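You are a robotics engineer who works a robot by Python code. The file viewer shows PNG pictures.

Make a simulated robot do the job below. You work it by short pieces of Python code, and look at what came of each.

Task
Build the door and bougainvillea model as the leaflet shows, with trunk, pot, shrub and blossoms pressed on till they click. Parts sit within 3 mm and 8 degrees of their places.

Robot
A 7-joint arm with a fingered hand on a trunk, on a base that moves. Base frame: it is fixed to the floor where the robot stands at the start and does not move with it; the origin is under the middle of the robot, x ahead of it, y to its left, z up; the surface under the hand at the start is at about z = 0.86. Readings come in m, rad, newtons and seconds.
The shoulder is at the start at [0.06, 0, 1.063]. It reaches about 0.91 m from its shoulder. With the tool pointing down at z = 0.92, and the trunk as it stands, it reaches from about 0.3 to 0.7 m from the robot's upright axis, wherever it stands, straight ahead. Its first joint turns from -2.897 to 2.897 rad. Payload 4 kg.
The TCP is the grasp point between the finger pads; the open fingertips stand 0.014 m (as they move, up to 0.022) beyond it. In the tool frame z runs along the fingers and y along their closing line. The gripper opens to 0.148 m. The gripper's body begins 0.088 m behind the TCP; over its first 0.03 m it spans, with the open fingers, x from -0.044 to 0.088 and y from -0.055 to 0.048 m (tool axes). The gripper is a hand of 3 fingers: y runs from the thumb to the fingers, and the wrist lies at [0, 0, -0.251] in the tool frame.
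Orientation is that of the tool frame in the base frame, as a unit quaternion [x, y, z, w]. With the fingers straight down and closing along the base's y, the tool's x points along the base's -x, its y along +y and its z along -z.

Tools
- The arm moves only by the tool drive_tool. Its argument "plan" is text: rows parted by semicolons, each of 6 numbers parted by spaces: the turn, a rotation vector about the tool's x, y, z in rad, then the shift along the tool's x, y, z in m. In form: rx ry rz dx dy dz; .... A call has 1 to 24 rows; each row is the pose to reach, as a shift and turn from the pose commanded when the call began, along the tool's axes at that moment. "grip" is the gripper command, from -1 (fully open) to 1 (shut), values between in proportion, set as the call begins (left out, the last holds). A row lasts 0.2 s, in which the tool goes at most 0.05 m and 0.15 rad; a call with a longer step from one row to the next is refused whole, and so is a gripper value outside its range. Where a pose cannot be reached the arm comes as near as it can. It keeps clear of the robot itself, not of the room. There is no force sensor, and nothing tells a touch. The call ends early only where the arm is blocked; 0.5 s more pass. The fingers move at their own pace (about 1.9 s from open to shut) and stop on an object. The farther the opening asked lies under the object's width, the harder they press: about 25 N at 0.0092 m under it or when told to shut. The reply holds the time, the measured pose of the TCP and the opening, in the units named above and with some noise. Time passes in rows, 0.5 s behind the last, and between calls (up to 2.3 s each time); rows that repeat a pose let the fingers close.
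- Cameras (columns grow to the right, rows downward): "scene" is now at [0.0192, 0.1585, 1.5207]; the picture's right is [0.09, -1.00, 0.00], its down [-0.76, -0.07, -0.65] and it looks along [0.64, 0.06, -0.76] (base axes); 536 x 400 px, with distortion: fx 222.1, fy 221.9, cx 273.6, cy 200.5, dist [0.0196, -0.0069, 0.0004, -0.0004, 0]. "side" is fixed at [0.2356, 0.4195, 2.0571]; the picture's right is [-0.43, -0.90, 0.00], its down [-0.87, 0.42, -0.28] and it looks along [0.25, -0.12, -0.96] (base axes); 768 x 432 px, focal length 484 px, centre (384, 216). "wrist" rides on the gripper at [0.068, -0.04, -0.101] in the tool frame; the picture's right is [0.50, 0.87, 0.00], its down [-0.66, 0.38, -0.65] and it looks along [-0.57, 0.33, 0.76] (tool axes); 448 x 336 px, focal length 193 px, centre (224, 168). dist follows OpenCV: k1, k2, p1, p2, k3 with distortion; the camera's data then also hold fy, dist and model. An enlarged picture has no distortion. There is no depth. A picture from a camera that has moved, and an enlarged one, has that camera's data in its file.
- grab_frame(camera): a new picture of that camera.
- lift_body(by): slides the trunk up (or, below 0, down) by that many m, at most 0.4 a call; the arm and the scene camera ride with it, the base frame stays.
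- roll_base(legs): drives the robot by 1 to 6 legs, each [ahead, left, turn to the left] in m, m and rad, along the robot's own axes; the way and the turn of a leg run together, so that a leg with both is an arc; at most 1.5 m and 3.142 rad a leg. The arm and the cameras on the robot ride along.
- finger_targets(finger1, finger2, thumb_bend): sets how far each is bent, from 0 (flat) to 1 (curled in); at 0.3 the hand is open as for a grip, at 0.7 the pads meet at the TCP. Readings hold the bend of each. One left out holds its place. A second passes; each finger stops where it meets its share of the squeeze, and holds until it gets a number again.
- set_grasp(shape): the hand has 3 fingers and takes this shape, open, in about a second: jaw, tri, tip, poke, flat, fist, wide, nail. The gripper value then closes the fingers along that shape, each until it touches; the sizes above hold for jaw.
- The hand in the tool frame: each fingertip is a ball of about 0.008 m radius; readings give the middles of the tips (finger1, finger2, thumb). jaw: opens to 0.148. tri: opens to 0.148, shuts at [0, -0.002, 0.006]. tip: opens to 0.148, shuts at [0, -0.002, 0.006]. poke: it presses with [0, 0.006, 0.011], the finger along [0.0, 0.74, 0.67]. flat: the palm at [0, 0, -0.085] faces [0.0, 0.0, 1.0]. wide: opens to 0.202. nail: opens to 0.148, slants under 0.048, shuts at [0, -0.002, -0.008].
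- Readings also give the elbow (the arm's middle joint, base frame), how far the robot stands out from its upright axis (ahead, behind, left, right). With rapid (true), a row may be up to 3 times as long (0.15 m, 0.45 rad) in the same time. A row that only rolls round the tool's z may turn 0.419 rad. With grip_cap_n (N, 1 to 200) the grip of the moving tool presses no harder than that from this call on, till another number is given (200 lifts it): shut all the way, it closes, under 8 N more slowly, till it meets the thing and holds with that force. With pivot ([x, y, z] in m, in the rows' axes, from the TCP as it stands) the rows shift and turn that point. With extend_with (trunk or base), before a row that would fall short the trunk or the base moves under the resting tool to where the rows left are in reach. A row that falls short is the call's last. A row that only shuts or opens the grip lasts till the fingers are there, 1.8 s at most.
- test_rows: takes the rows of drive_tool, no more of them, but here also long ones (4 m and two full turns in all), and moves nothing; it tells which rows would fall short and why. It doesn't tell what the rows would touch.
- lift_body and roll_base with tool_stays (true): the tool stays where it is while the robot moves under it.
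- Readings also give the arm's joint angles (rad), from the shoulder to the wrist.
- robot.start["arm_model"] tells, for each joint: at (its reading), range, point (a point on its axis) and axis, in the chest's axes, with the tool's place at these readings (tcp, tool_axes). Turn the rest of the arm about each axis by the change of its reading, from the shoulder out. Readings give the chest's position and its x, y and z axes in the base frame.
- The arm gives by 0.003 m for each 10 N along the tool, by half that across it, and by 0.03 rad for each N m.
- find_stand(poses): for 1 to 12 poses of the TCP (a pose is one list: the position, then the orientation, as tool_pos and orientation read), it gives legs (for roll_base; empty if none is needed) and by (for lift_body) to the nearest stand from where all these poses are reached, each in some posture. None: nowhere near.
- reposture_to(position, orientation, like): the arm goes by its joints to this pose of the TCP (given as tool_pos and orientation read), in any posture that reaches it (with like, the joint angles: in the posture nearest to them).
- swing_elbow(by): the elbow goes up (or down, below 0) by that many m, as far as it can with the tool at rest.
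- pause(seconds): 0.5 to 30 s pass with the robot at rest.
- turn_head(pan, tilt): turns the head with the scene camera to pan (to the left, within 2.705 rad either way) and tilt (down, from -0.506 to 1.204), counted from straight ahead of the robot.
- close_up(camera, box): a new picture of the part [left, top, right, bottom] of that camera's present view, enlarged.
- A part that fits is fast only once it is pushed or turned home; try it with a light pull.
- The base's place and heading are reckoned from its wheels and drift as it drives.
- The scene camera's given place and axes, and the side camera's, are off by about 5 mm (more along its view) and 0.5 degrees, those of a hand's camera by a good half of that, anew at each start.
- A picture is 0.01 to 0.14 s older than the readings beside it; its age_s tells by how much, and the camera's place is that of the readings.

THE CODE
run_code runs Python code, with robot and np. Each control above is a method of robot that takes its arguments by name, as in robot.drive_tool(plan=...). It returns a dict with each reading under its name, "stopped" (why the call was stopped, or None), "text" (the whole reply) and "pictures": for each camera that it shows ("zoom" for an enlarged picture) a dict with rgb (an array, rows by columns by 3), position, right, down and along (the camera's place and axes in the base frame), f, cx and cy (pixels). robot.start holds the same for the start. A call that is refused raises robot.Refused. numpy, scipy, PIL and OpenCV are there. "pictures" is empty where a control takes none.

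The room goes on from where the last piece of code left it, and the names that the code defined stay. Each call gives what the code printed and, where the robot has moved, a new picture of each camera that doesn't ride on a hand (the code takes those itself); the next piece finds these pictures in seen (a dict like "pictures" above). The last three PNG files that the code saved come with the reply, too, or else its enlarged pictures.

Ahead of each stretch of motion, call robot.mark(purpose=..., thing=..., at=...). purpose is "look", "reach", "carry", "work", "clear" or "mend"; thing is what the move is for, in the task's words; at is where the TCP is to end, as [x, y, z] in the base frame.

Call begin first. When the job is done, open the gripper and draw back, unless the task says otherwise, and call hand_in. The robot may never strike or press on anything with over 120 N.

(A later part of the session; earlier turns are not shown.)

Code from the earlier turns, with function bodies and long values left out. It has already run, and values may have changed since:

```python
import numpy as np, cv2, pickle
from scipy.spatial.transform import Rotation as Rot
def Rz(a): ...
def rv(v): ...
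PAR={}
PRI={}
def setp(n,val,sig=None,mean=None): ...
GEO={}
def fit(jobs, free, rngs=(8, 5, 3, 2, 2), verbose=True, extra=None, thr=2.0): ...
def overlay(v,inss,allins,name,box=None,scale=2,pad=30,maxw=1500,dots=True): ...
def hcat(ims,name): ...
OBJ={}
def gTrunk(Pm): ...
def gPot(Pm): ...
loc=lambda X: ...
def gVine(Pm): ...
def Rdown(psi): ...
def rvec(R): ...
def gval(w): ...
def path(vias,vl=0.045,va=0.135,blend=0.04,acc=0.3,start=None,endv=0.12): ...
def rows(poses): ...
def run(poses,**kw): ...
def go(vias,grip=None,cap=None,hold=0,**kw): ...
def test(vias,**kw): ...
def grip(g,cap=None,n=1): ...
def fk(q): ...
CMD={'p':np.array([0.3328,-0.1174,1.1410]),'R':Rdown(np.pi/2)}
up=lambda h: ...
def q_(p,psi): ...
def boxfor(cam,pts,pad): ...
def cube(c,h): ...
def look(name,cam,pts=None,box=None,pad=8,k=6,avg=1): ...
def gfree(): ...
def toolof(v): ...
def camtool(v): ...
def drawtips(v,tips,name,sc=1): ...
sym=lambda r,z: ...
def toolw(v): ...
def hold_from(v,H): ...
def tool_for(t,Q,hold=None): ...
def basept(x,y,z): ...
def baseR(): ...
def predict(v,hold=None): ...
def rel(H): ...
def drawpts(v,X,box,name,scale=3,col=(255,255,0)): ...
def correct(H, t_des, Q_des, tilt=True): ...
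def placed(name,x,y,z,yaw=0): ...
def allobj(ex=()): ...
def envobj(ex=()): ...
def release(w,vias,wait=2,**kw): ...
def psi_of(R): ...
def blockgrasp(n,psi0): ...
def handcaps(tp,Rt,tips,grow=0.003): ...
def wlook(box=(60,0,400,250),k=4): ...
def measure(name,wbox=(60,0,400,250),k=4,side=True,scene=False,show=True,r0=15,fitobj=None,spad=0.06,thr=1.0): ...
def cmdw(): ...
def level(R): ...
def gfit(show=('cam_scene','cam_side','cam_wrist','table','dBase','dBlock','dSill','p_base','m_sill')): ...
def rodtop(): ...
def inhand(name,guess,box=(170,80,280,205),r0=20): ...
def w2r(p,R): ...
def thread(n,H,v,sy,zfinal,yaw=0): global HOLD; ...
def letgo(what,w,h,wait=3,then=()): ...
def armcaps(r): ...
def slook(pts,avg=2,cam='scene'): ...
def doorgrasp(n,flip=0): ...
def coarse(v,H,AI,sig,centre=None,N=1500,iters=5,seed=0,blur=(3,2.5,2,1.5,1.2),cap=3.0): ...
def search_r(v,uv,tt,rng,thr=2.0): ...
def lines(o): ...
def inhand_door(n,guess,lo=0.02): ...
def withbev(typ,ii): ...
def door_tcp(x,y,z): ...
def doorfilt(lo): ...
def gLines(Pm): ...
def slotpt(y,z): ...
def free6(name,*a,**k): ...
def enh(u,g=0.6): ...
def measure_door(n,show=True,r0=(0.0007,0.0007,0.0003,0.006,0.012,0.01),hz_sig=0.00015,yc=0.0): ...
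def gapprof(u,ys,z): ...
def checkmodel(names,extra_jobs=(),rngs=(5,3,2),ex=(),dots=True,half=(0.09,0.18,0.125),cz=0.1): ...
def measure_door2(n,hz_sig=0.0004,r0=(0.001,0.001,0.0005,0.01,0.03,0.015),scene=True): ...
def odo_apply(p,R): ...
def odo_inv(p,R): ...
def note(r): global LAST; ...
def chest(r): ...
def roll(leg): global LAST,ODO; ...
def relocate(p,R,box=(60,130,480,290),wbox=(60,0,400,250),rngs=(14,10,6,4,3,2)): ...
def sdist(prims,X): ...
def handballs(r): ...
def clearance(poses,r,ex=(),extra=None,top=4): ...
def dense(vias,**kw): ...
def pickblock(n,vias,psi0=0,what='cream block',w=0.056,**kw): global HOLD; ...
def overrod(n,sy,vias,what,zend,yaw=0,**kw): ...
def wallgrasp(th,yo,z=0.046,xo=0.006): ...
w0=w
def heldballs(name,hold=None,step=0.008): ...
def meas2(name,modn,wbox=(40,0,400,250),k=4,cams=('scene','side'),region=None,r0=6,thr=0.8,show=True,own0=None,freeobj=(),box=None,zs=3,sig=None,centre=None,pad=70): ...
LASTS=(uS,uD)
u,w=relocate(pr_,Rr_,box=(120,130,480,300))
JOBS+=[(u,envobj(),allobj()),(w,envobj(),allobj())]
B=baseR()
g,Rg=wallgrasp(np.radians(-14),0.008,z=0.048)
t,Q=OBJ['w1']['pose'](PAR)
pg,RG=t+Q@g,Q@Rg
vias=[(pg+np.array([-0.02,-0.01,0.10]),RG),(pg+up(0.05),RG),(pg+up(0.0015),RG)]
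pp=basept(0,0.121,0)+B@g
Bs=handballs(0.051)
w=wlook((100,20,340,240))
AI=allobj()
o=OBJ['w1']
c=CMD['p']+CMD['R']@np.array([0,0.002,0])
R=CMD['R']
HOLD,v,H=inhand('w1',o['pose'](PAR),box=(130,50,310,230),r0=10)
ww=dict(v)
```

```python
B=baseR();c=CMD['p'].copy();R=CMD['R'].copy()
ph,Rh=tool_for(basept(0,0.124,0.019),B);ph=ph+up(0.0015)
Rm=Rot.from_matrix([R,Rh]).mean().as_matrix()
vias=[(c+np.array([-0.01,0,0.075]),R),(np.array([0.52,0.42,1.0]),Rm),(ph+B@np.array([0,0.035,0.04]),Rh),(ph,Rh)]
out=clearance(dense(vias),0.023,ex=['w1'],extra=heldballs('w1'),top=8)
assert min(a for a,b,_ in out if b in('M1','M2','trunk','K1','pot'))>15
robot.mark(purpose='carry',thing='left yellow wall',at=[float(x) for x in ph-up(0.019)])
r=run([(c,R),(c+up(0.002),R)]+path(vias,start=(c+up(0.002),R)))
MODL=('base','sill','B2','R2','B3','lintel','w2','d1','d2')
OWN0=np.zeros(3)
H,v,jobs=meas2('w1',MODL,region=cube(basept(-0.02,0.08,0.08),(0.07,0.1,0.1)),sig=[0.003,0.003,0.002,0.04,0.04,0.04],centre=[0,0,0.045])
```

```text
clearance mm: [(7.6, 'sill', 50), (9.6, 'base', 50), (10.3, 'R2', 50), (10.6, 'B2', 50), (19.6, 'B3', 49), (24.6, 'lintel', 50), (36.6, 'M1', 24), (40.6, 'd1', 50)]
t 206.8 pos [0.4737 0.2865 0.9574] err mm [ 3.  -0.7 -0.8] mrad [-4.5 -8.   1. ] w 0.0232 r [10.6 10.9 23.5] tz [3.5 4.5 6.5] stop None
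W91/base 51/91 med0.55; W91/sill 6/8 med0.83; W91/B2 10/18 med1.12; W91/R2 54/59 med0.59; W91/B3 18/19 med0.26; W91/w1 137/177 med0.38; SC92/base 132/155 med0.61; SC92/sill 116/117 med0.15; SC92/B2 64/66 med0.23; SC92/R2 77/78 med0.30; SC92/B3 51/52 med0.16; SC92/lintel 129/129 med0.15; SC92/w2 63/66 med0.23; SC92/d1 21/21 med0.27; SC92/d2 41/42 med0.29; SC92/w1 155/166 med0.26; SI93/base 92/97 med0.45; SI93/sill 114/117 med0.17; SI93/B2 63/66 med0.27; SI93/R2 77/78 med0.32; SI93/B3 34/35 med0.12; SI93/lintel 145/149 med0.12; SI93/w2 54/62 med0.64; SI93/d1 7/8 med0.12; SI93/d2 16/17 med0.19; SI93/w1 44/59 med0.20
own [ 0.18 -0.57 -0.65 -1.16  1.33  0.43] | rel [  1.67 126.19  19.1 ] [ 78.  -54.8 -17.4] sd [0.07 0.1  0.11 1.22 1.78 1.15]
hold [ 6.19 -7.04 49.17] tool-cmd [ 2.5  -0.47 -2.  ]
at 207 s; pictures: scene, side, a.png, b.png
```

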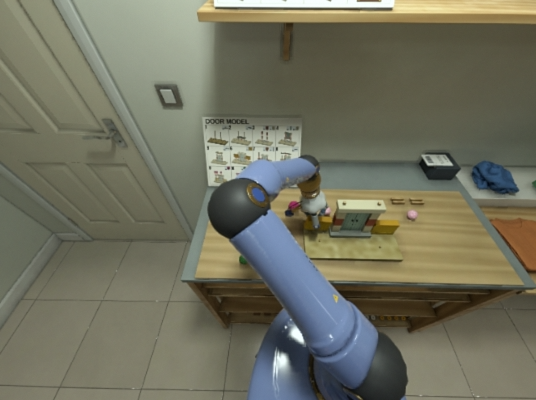

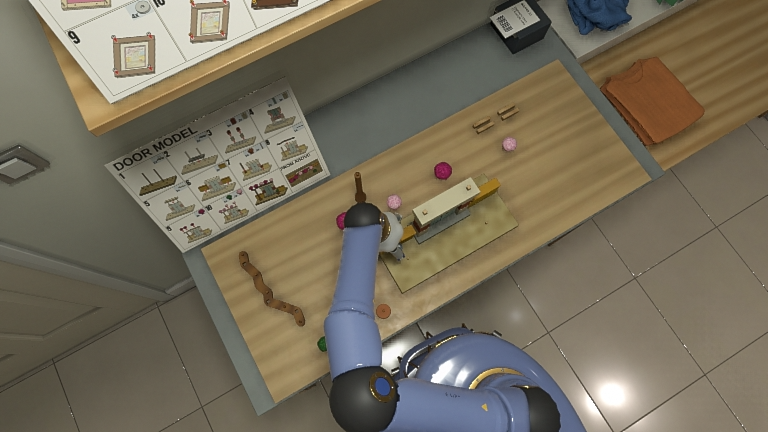

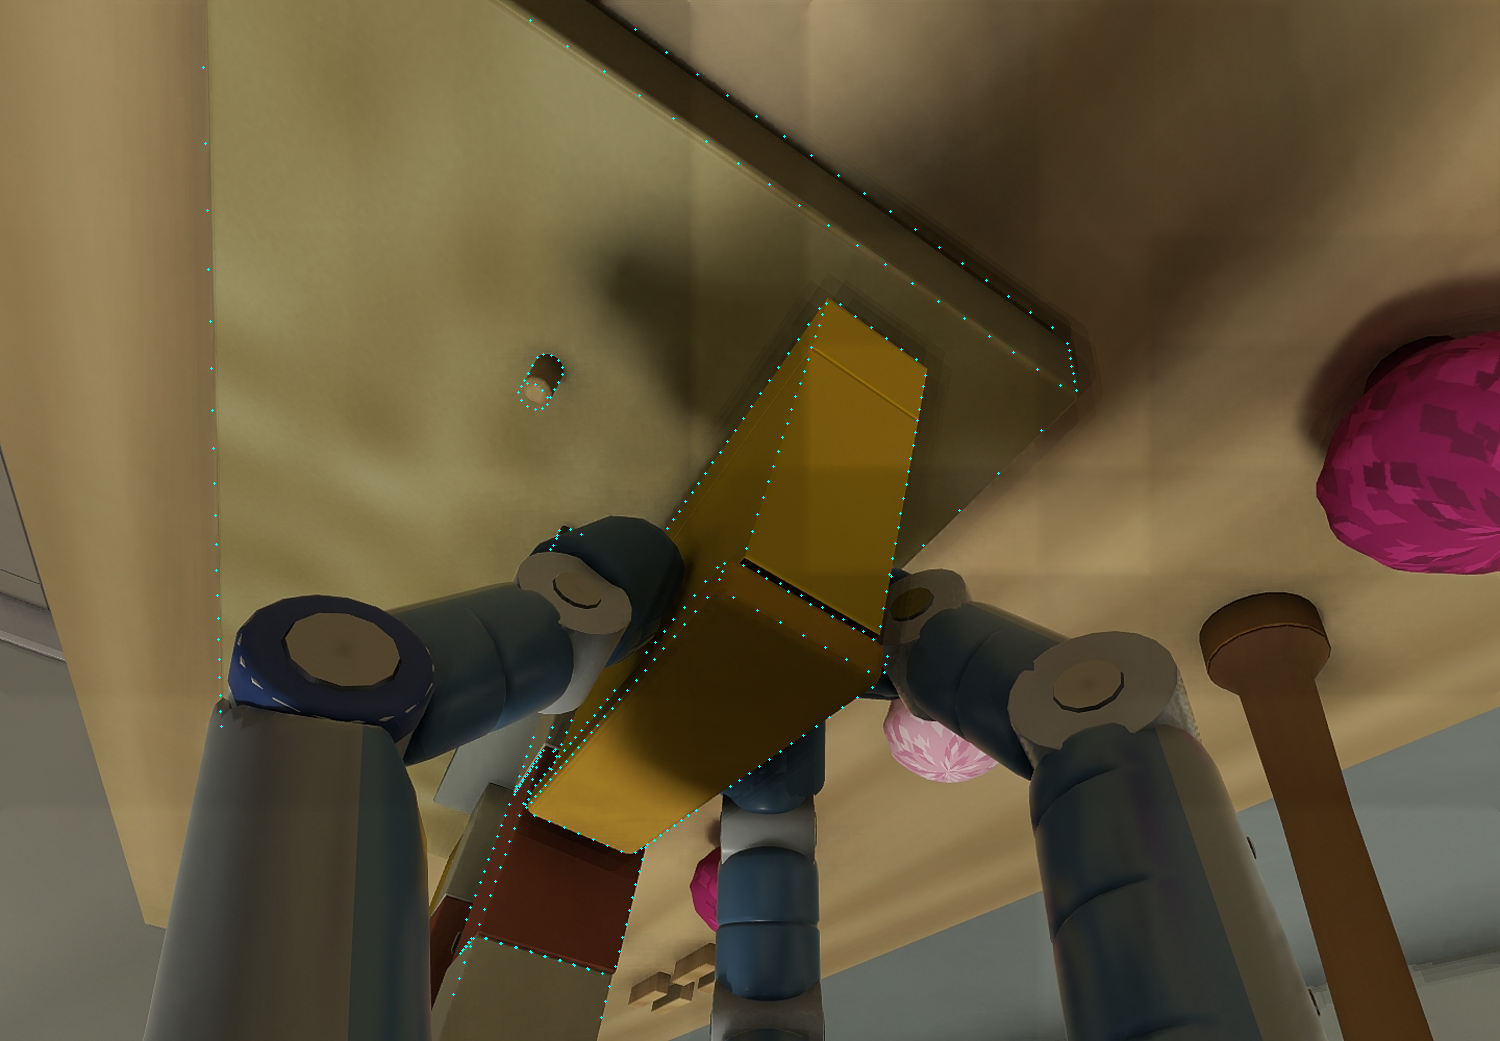

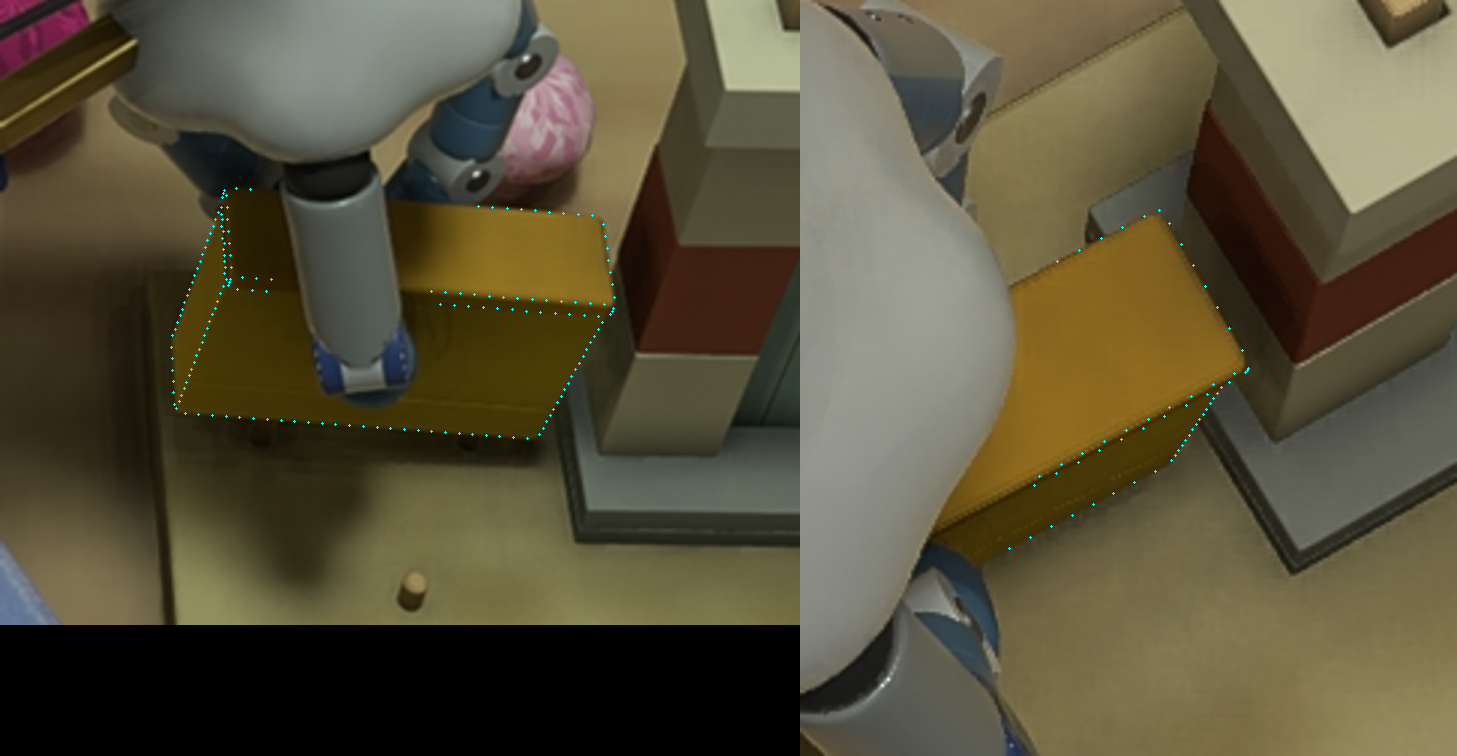

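```python
HOLD=hold_from(v,H)
c0,R0=correct(H,basept(0,0.121,0.0142),baseR());print((c0-CMD['p'])*1e3,rvec(R0@CMD['R'].T)*1e3)
clearance([(c0,R0),(c0-up(0.0145),R0)],0.02,ex=['w1']);clearance([(c0-up(0.0145),R0),(c0+up(0.02),R0)],0.04,ex=['w1'])
cm=(CMD['p']+c0)/2+up(0.001);Rm=Rot.from_matrix([CMD['R'],R0]).mean().as_matrix()
r=run([(cm,Rm),(c0+up(0.001),R0),(c0,R0)])
REGL=cube(basept(-0.02,0.08,0.08),(0.07,0.1,0.1))
H,v,jobs=meas2('w1',MODL,region=REGL)
```

```text
[ 1.0277 -1.0704 -5.954 ] [-81.8172  48.8984  17.4086]
clearance mm: [(20.2, 'base', 1), (28.7, 'R2', 1), (29.2, 'B3', 0), (32.5, 'B2', 1)]
clearance mm: [(19.8, 'lintel', 1), (20.9, 'R2', 1), (21.1, 'B2', 0), (21.7, 'base', 0)]
t 207.8 pos [0.4738 0.2853 0.9516] err mm [ 2.  -0.8 -0.6] mrad [-3.7 -6.9 -9.5] w 0.0232 r [10.6 10.9 23.5] tz [3.5 4.5 6.5] stop None
W94/base 52/87 med0.76; W94/sill 7/11 med0.31; W94/B2 15/16 med0.59; W94/R2 33/51 med0.61; W94/B3 7/10 med0.65; W94/w1 136/178 med0.21; SC95/base 137/156 med0.59; SC95/sill 109/111 med0.16; SC95/B2 62/64 med0.24; SC95/R2 77/78 med0.30; SC95/B3 51/52 med0.14; SC95/lintel 129/129 med0.16; SC95/w2 63/66 med0.23; SC95/d1 21/21 med0.28; SC95/d2 41/42 med0.29; SC95/w1 152/166 med0.30; SI96/base 110/114 med0.46; SI96/sill 112/115 med0.16; SI96/B2 63/67 med0.30; SI96/R2 77/78 med0.33; SI96/B3 33/35 med0.12; SI96/lintel 145/149 med0.13; SI96/w2 54/62 med0.63; SI96/d1 7/8 med0.12; SI96/d2 16/17 med0.20; SI96/w1 66/73 med0.24
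own [ 1.16 -0.   -1.04 -2.71  2.42 -0.07] | rel [ -0.29 121.    14.81] [  1.8   0.9 -11. ] sd [0.07 0.11 0.11 1.38 1.74 1.16]
hold [ 6.4  -7.12 48.96] tool-cmd [ 2.49 -0.97 -1.63]
at 208 s; pictures: scene, side, a.png, b.png
```

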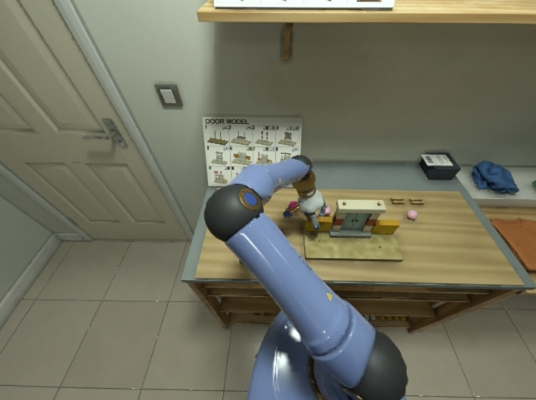

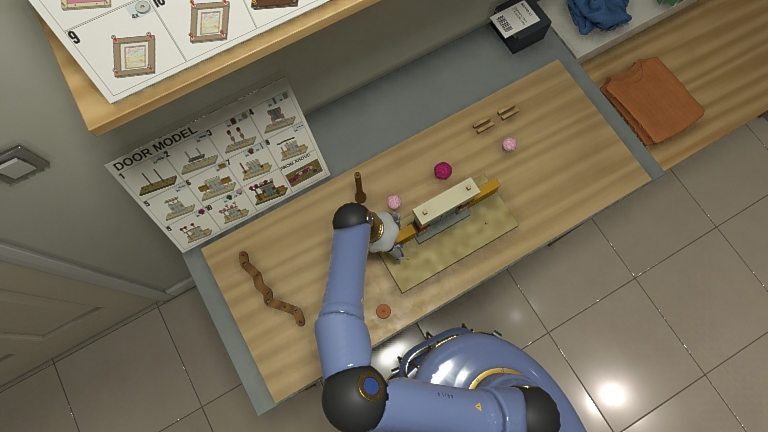

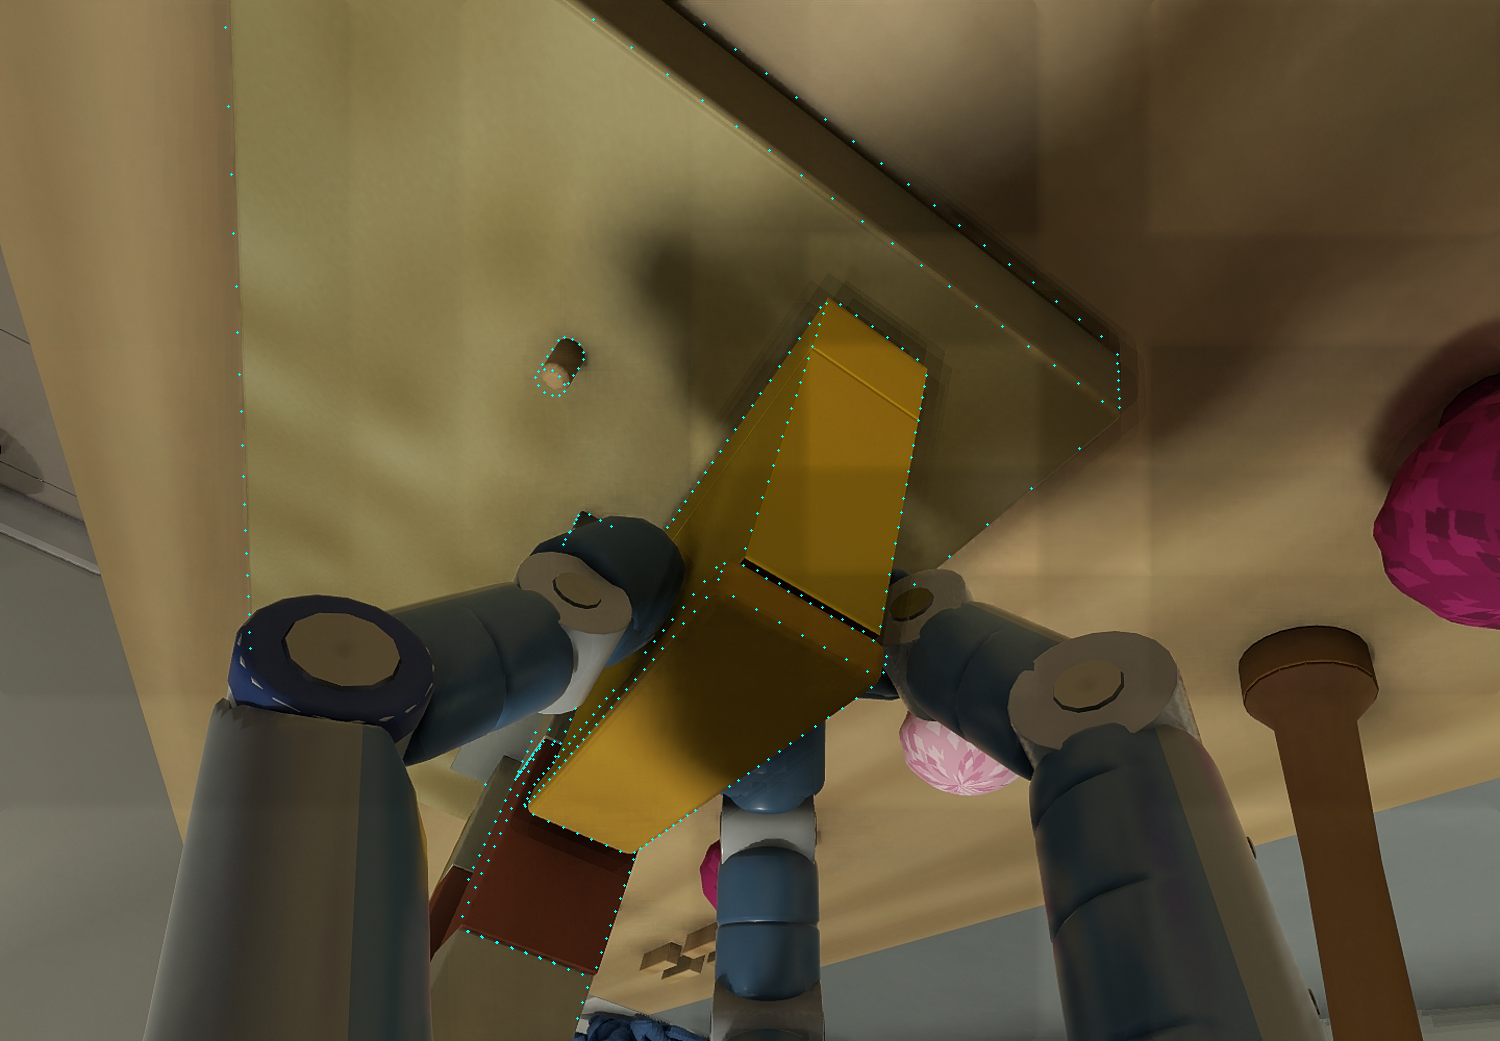

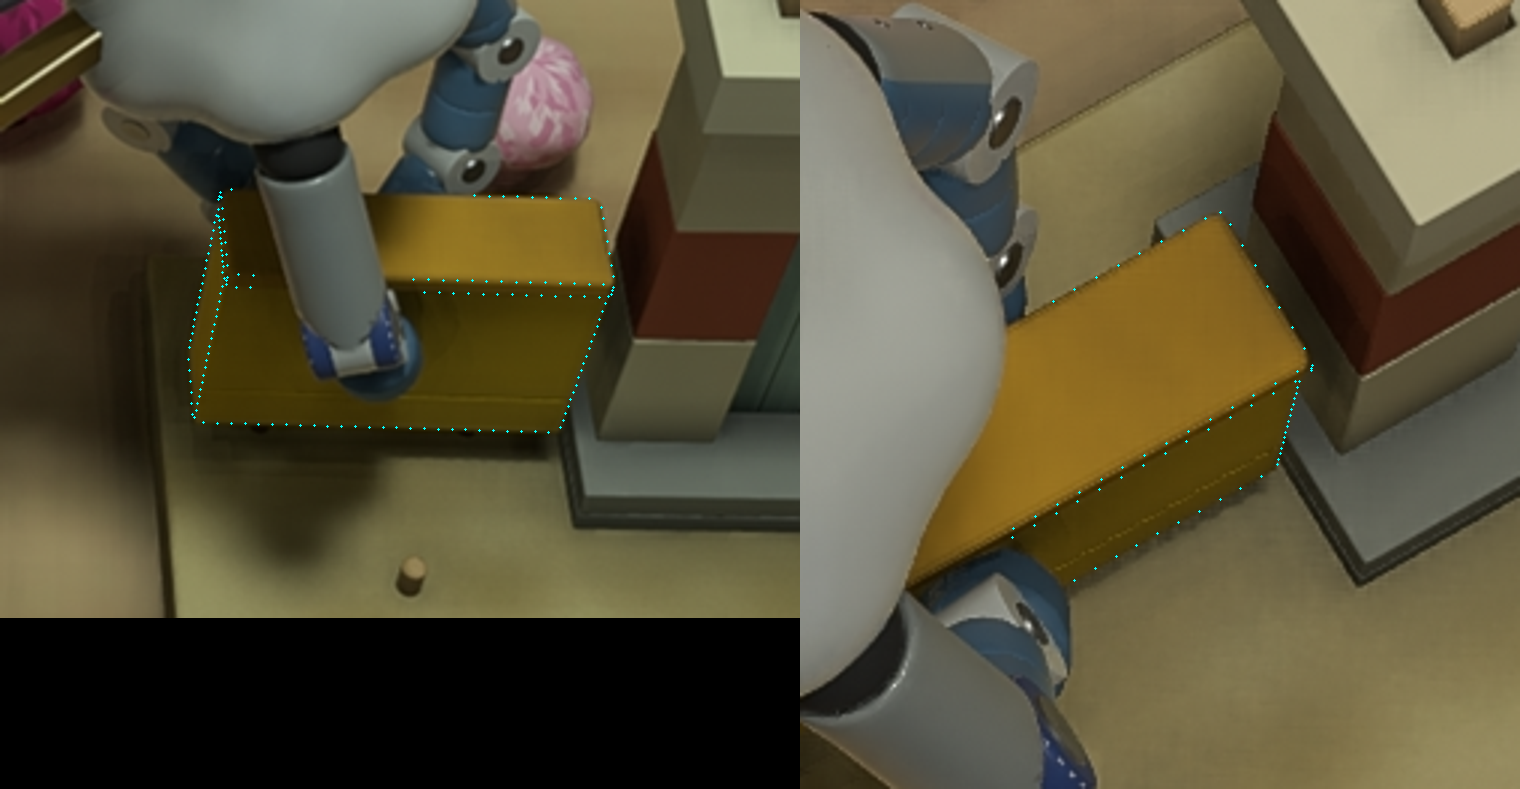

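```python
HOLD=hold_from(v,H)
c0,R0=correct(H,basept(0,0.121,0.0148),baseR())
r=run([(c0-up(0.001),R0),(c0-up(0.003),R0),(c0-up(0.0055),R0),(c0-up(0.008),R0)])
H,v,jobs=meas2('w1',MODL,region=REGL,show=False)
hcat([overlay(j[0],[H],j[2],None,scale=3,pad=70,maxw=800) for j in jobs[1:]],'b.png')
```

```text
t 209.0 pos [0.4744 0.2855 0.9439] err mm [ 2.5 -0.8 -0.3] mrad [-9.9 -6.1 -1.7] w 0.0233 r [10.6 10.9 23.5] tz [3.5 4.5 6.5] stop None
W97/base 51/90 med0.80; W97/sill 3/7 med0.05; W97/B2 18/18 med0.43; W97/R2 29/39 med0.53; W97/B3 6/7 med0.40; W97/w1 135/177 med0.25; SC98/base 131/148 med0.63; SC98/sill 108/110 med0.16; SC98/B2 66/67 med0.25; SC98/R2 77/78 med0.30; SC98/B3 50/52 med0.14; SC98/lintel 129/129 med0.17; SC98/w2 62/66 med0.29; SC98/d1 21/21 med0.32; SC98/d2 41/42 med0.28; SC98/w1 154/166 med0.34; SI99/base 109/114 med0.47; SI99/sill 112/115 med0.16; SI99/B2 68/70 med0.30; SI99/R2 77/78 med0.33; SI99/B3 33/35 med0.10; SI99/lintel 143/149 med0.12; SI99/w2 54/62 med0.63; SI99/d1 7/8 med0.12; SI99/d2 16/17 med0.22; SI99/w1 67/73 med0.18
own [ 1.89  0.33 -1.01 -1.99  2.83  0.43] | rel [  0.2  120.72   7.29] [-2.1  4.3  2.8] sd [0.07 0.11 0.11 1.29 1.76 1.19]
hold [ 6.52 -7.32 48.93] tool-cmd [ 2.84 -1.   -1.19]
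at 209 s; pictures: scene, side, b.png
```

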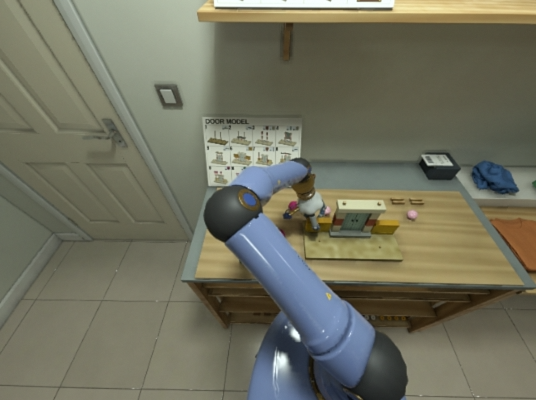

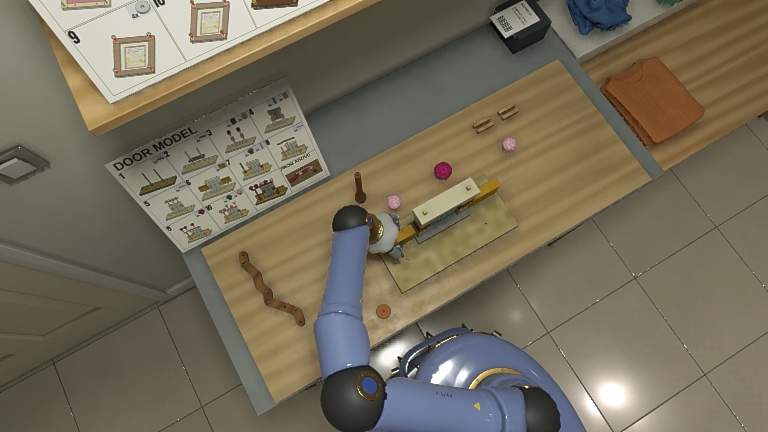

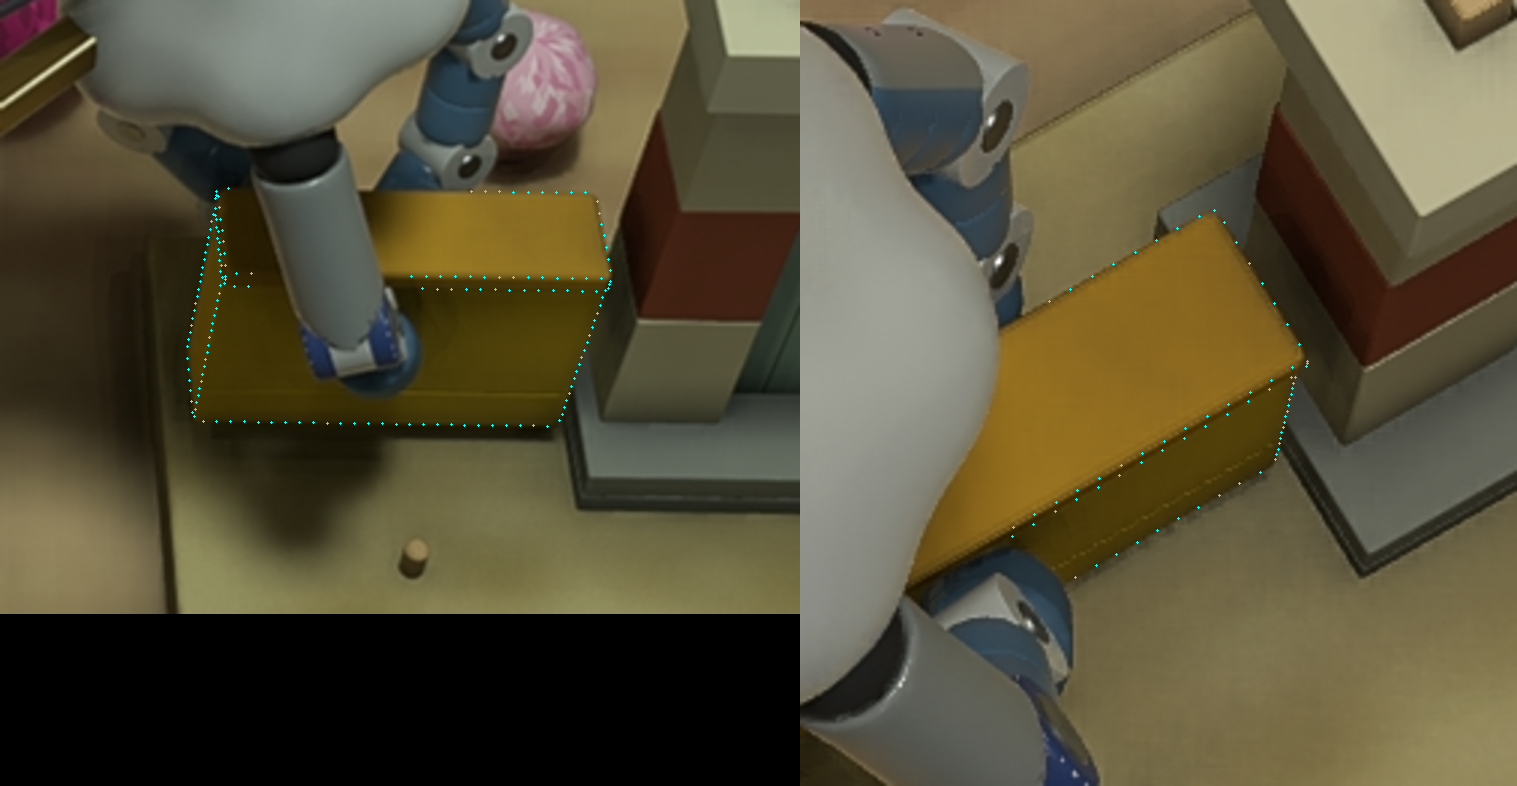

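```python
HOLD=hold_from(v,H)
c0=CMD['p']+baseR()@np.array([-0.0002,0.0002,0]);R0=CMD['R']
r=run([(c0-up(0.003),R0),(c0-up(0.006),R0),(c0-up(0.0082),R0)])
H,v,jobs=meas2('w1',MODL,region=REGL,show=False)
hcat([overlay(j[0],[H],j[2],None,scale=3,pad=70,maxw=800) for j in jobs[1:]],'b.png')
print(GEO['pot'][0](PAR),GEO['trunk'][0](PAR),GEO['mag'][0](PAR),GEO['shrub'][0](PAR),sep='\n')
```

```text
t 209.9 pos [0.4735 0.2849 0.9365] err mm [ 1.8 -1.6  0.5] mrad [-11.5  -7.3   0.1] w 0.0236 r [10.6 10.9 23.5] tz [3.5 4.5 6.5] stop None
W100/base 50/93 med0.71; W100/B2 19/23 med0.67; W100/R2 26/32 med0.24; W100/B3 3/3 med0.42; W100/w1 143/177 med0.26; SC101/base 132/150 med0.63; SC101/sill 108/110 med0.12; SC101/B2 69/70 med0.24; SC101/R2 77/78 med0.28; SC101/B3 50/52 med0.13; SC101/lintel 127/129 med0.14; SC101/w2 62/66 med0.32; SC101/d1 21/21 med0.31; SC101/d2 41/42 med0.27; SC101/w1 152/166 med0.34; SI102/base 107/112 med0.47; SI102/sill 114/117 med0.15; SI102/B2 70/72 med0.32; SI102/R2 77/78 med0.32; SI102/B3 33/35 med0.11; SI102/lintel 143/149 med0.13; SI102/w2 54/62 med0.63; SI102/d1 7/8 med0.12; SI102/d2 16/17 med0.18; SI102/w1 66/72 med0.29
own [ 0.75 -0.42  0.67 -3.26  4.85  0.28] | rel [ -0.52 120.8    0.3 ] [-9.7  0.2  4.9] sd [0.07 0.11 0.11 1.26 1.73 1.14]
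hold [ 6.21 -7.15 48.92] tool-cmd [ 2.16 -0.8  -0.11]
[('cyl', array([0.    , 0.    , 0.    , 0.013 , 0.0121, 0.0121]), (1, 1, 0)), ('cyl', array([0.    , 0.    , 0.013 , 0.0213, 0.0121, 0.0177]), (0, 0, 0)), ('cyl', array([0.    , 0.    , 0.0213, 0.0306, 0.0177, 0.0177]), (1, 1, 1)), ('cyl', array([0.    , 0.    , 0.0306, 0.0399, 0.0031, 0.0031]), (1, 1, 1))]
[('cyl', array([0.    , 0.    , 0.    , 0.0121, 0.0149, 0.0149]), (1, 1, 1)), ('cyl', array([0.    , 0.    , 0.0241, 0.165 , 0.0074, 0.0074]), (1, 0, 1)), ('cyl', array([0.    , 0.    , 0.165 , 0.1724, 0.0029, 0.0029]), (1, 0, 1)), ('cyl', array([0.    , 0.    , 0.0121, 0.0241, 0.0078, 0.0074]), (0, 0, 0))]
[('cyl', array([0.   , 0.   , 0.   , 0.013, 0.009, 0.009]), (1, 1, 0)), ('sph', array([0.    , 0.    , 0.0281]), array([0.0228, 0.0228, 0.0201]))]
[('cyl', array([0.   , 0.   , 0.   , 0.013, 0.009, 0.009]), (1, 1, 0)), ('sph', array([0.    , 0.    , 0.0232]), array([0.0171, 0.0171, 0.0149]))]
at 210 s; pictures: scene, side, b.png
```

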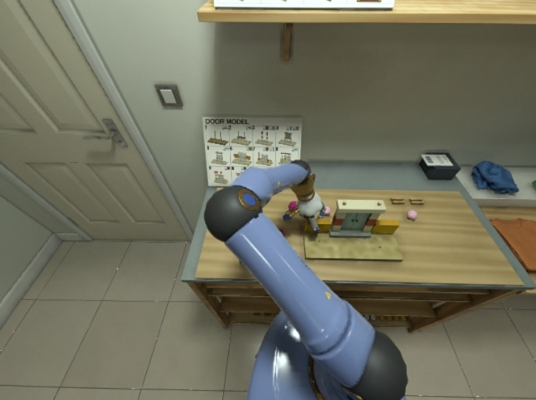

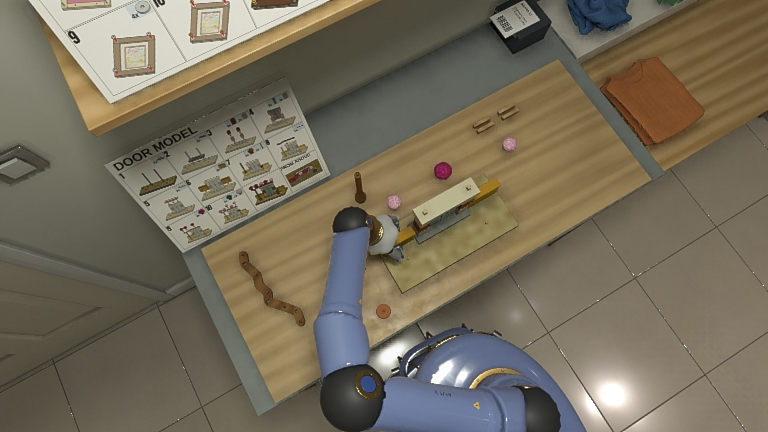

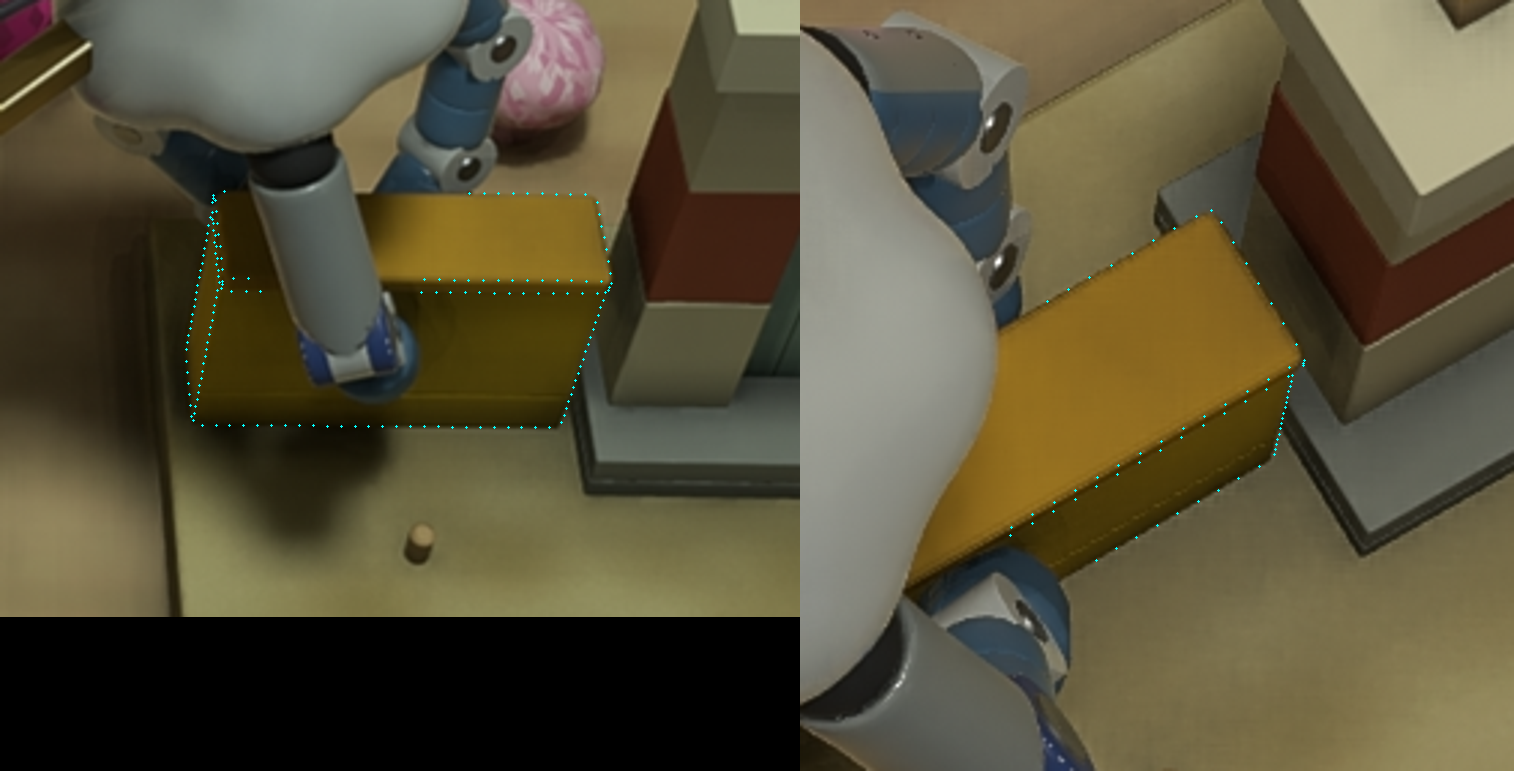

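```python
placed('w1',-0.0003,0.1208,0)
JOBS+= [(x,[o for o in ins if o is not H]+[OBJ['w1']],allobj()) for x,ins,_ in jobs[1:]]
B=baseR();pp=basept(-0.065,-0.100,0.026)
def lean(az,th): return rv(np.array([-np.sin(az),np.cos(az),0])*th)   # wrist leans toward azimuth az
for th in (0,4):
  for dpsi in np.radians([-60,-40,-20,-10,0,10,20,40]):
    R=lean(np.pi+0.4,np.radians(th))@Rdown(0.074+dpsi);p=pp-0.006*R[:,2]
    print(th,round(np.degrees(dpsi)),end=' ');a=clearance([(p+up(h),R) for h in(-0.004,0,0.02,0.04,0.06)],0.025,ex=['pot','base'],top=2)
    print('      open',end=' ');a=clearance([(p+up(h),R) for h in(0,0.02,0.04)],0.036,ex=['pot','base'],top=2)
```

```text
0 -60 clearance mm: [(-14.8, 'lintel', 2), (-10.1, 'w2', 0)]
      open clearance mm: [(-14.8, 'lintel', 1), (-9.9, 'w2', 0)]
0 -40 clearance mm: [(-7.0, 'w2', 0), (-3.3, 'lintel', 4)]
      open clearance mm: [(-9.6, 'w2', 0), (-2.9, 'lintel', 2)]
0 -20 clearance mm: [(-3.8, 'lintel', 4), (-0.3, 'B4', 4)]
      open clearance mm: [(-6.1, 'B4', 2), (-5.8, 'R1', 1)]
0 -10 clearance mm: [(2.1, 'lintel', 4), (6.1, 'B4', 4)]
      open clearance mm: [(1.2, 'B4', 2), (1.5, 'R1', 1)]
0 0 clearance mm: [(5.3, 'lintel', 2), (13.1, 'B4', 1)]
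      open clearance mm: [(5.3, 'lintel', 1), (9.7, 'B4', 2)]
0 10 clearance mm: [(6.9, 'lintel', 2), (8.3, 'w2', 0)]
      open clearance mm: [(4.5, 'w2', 0), (6.9, 'lintel', 1)]
0 20 clearance mm: [(2.0, 'w2', 0), (6.4, 'lintel', 2)]
      open clearance mm: [(-2.0, 'w2', 0), (6.4, 'lintel', 1)]
0 40 clearance mm: [(-7.0, 'w2', 0), (6.9, 'lintel', 2)]
      open clearance mm: [(-9.6, 'w2', 0), (6.9, 'lintel', 1)]
4 -60 clearance mm: [(-7.1, 'lintel', 2), (-6.2, 'w2', 0)]
      open clearance mm: [(-7.9, 'w2', 0), (-7.1, 'lintel', 1)]
4 -40 clearance mm: [(-3.4, 'w2', 0), (-2.1, 'lintel', 4)]
      open clearance mm: [(-5.0, 'w2', 0), (-1.0, 'lintel', 2)]
4 -20 clearance mm: [(-0.8, 'lintel', 4), (2.5, 'B4', 4)]
      open clearance mm: [(-3.1, 'B4', 2), (-2.8, 'R1', 1)]
4 -10 clearance mm: [(5.3, 'lintel', 4), (8.9, 'B4', 4)]
      open clearance mm: [(4.2, 'B4', 2), (4.5, 'R1', 1)]
4 0 clearance mm: [(12.3, 'lintel', 4), (15.9, 'sill', 0)]
      open clearance mm: [(12.5, 'sill', 0), (12.6, 'lintel', 1)]
4 10 clearance mm: [(11.2, 'w2', 0), (14.3, 'lintel', 2)]
      open clearance mm: [(7.8, 'w2', 0), (14.3, 'lintel', 1)]
4 20 clearance mm: [(4.9, 'w2', 0), (13.2, 'lintel', 2)]
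      open clearance mm: [(1.6, 'w2', 0), (13.2, 'lintel', 1)]
4 40 clearance mm: [(-3.7, 'w2', 0), (14.3, 'lintel', 2)]
      open clearance mm: [(-5.6, 'w2', 0), (14.3, 'lintel', 1)]
at 210 s; pictures: none, as the robot has not moved
```

```python
RP=lean(np.pi+0.4,np.radians(4))@Rdown(0.074)
t,Q=OBJ['pot']['pose'](PAR)
pg=t+up(0.0265)-0.006*RP[:,2]+np.array([-0.002,0.0008,0.001])
c=CMD['p'].copy();R=CMD['R'].copy()
v1=[(c+B@np.array([0,0.012,0.055]),R)]
v2=[(pg+np.array([0.01,-0.01,0.07]),RP),(pg,RP)]
clearance(dense(v1+v2),0.0455,top=6);test(v1+v2)
robot.mark(purpose='clear',thing='left yellow wall',at=[float(x) for x in v1[-1][0]])
r=run([(c,R)]*3+path(v1,endv=0.6),grip=gval(0.075))
robot.mark(purpose='reach',thing='pot',at=[float(x) for x in pg])
r=go(v2)
w=wlook((140,60,310,220),k=6);AI=allobj();o=OBJ['pot']
PRI[w['own']][1][:]=[0.002]*3+[0.001]*3
SD=fit([(w,[o],AI)],[w['own']],rngs=(24,16,10,5,3),thr=0.8)
HOLD=hold_from(w,o)
print(PAR[w['own']]*1e3,'rim centre in tool',(HOLD[0]+HOLD[1]@up(0.026))*1e3)
overlay(w,[o],AI,'a.png',box=[0,0,w['rgb'].shape[1],w['rgb'].shape[0]],scale=1.1)
```

```text
clearance mm: [(9.2, 'w1', 0), (13.7, 'base', 31), (16.0, 'pot', 31), (20.7, 'R2', 0), (20.9, 'B2', 0), (25.0, 'lintel', 4)]
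every row is in reach
fingertips at the last pose, as now bent (base frame): [[0.343, 0.38, 0.895], [0.343, 0.363, 0.894], [0.313, 0.371, 0.89]]
t 213.4 pos [0.4735 0.2975 0.9908] err mm [ 2.8 -0.9 -0.2] mrad [-13.2  -3.7  -3.4] w 0.0748 r [44.9 45.5 46. ] tz [6.3 5.8 6.2] stop None
t 215.5 pos [0.3329 0.3762 0.8981] err mm [ 2.9  0.8 -1.6] mrad [-9.  -1.5 -1.9] w 0.0749 r [44.9 45.5 46. ] tz [6.3 5.8 6.2] stop None
W103/pot 44/83 med1.05
[-0.0369  0.3216 -0.1837  0.0291  0.022  -0.0003] rim centre in tool [-0.6762  0.4902  5.3036]
at 215 s; pictures: scene, side, a.png
```

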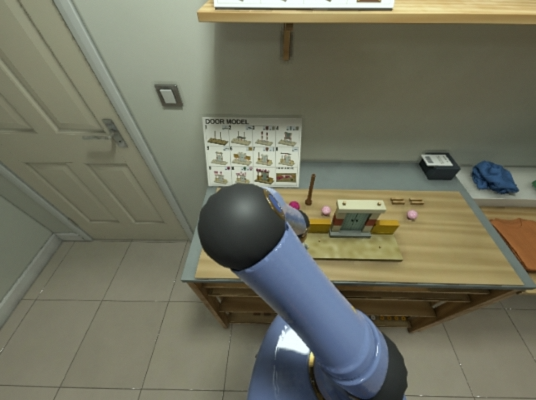

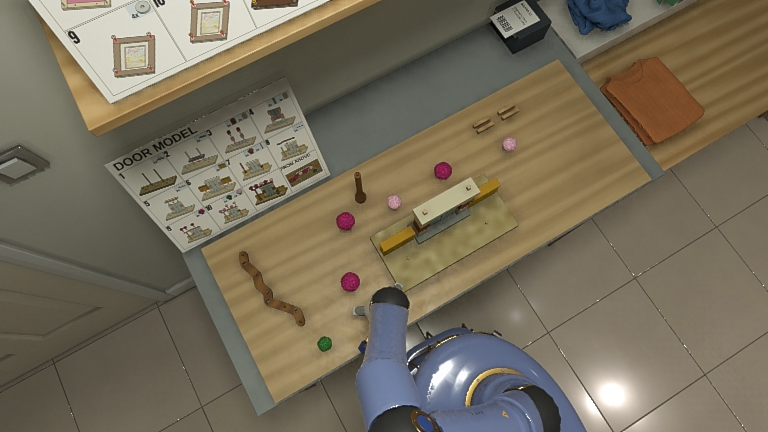

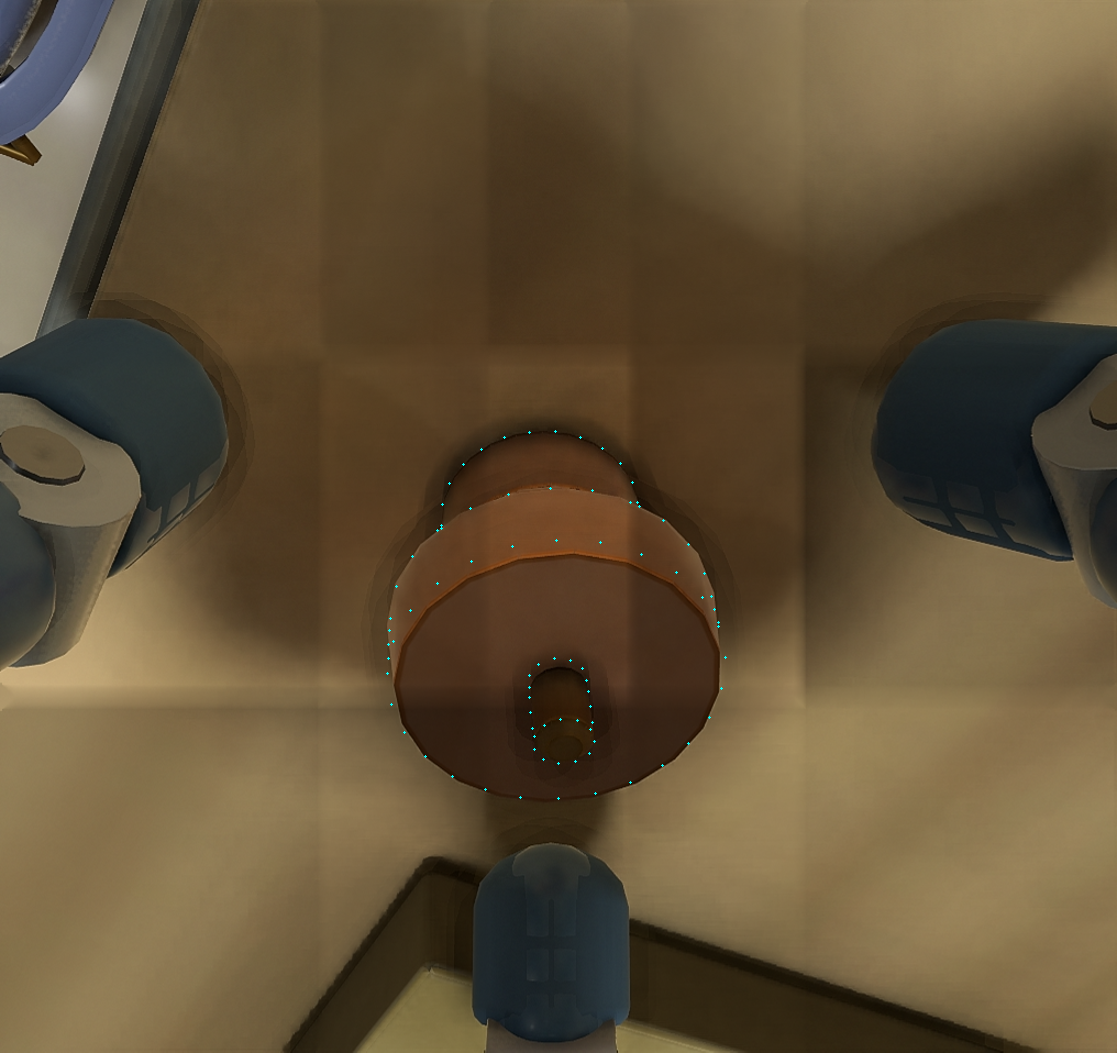

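```python
wp=w
setp('dPot',[0.0121,0.0175,0.0215,0.0315,0.0008,0.003,0.009,0.0015,0.013],[0.001,0.001,0.002,0.002,0.0004,0.0003,0.002,0.0005,0.003])
def gpot(Pm):
    rf,r,z1,z2,b,rp,hp,pb,zf=Pm['dPot']
    return [('cyl',np.array([0,0,0,zf,rf,rf]),(1,1,0)),('cyl',np.array([0,0,zf,z1,rf,rf+0.002]),(0,0,0)),('cyl',np.array([0,0,z1,z2-b,r,r]),(1,1,0)),('cyl',np.array([0,0,z2-b,z2,r,r-b]),(0,0,1)),
            ('cyl',np.array([0,0,z2,z2+hp-pb,rp,rp]),(1,1,0)),('cyl',np.array([0,0,z2+hp-pb,z2+hp,rp,rp-pb]),(0,0,1))]
GEO['pot']=(gpot,['dPot'])+tuple(GEO['pot'][2:])
o=OBJ['pot'];AI=allobj()
vs=[wp,LASTS[0],LASTS[1],u]
jb=[(x,[o],AI) for x in vs]
SD=fit(jb,[wp['own'],'dPot','p_pot'],rngs=(10,6,4,3,2),thr=0.8)
print(PAR['dPot']*1e3,SD['dPot']*1e3,PAR['p_pot'],PAR[wp['own']]*1e3)
HOLD=hold_from(wp,o);print('rim centre in tool',(HOLD[0]+HOLD[1]@up(0.026))*1e3)
ww=dict(wp);ww['rgb']=enh(wp,0.8)
hcat([overlay(ww,[o],AI,None,scale=2,pad=30,maxw=900)]+[overlay(x,[o],AI,None,scale=5,pad=10,maxw=500) for x in (LASTS[0],u)],'a.png')
```

```text
W103/pot 76/83 med0.24; SC86/pot 79/82 med0.16; SI86/pot 64/68 med0.33; SC87/pot 66/68 med0.19
[12.1443 17.7817 21.3545 31.9235  0.8686  2.9938  7.8048  0.0674 13.    ] [0.0768 0.0645 0.2244 0.1656 0.0627 0.0423 0.1104 0.0662 3.    ] [0.3325 0.3746 0.    ] [ 0.0618  0.3209  0.0752  0.0579 -0.0896 -0.0003]
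rim centre in tool [-0.7831  0.5933  5.5688]
at 215 s; pictures: a.png
```

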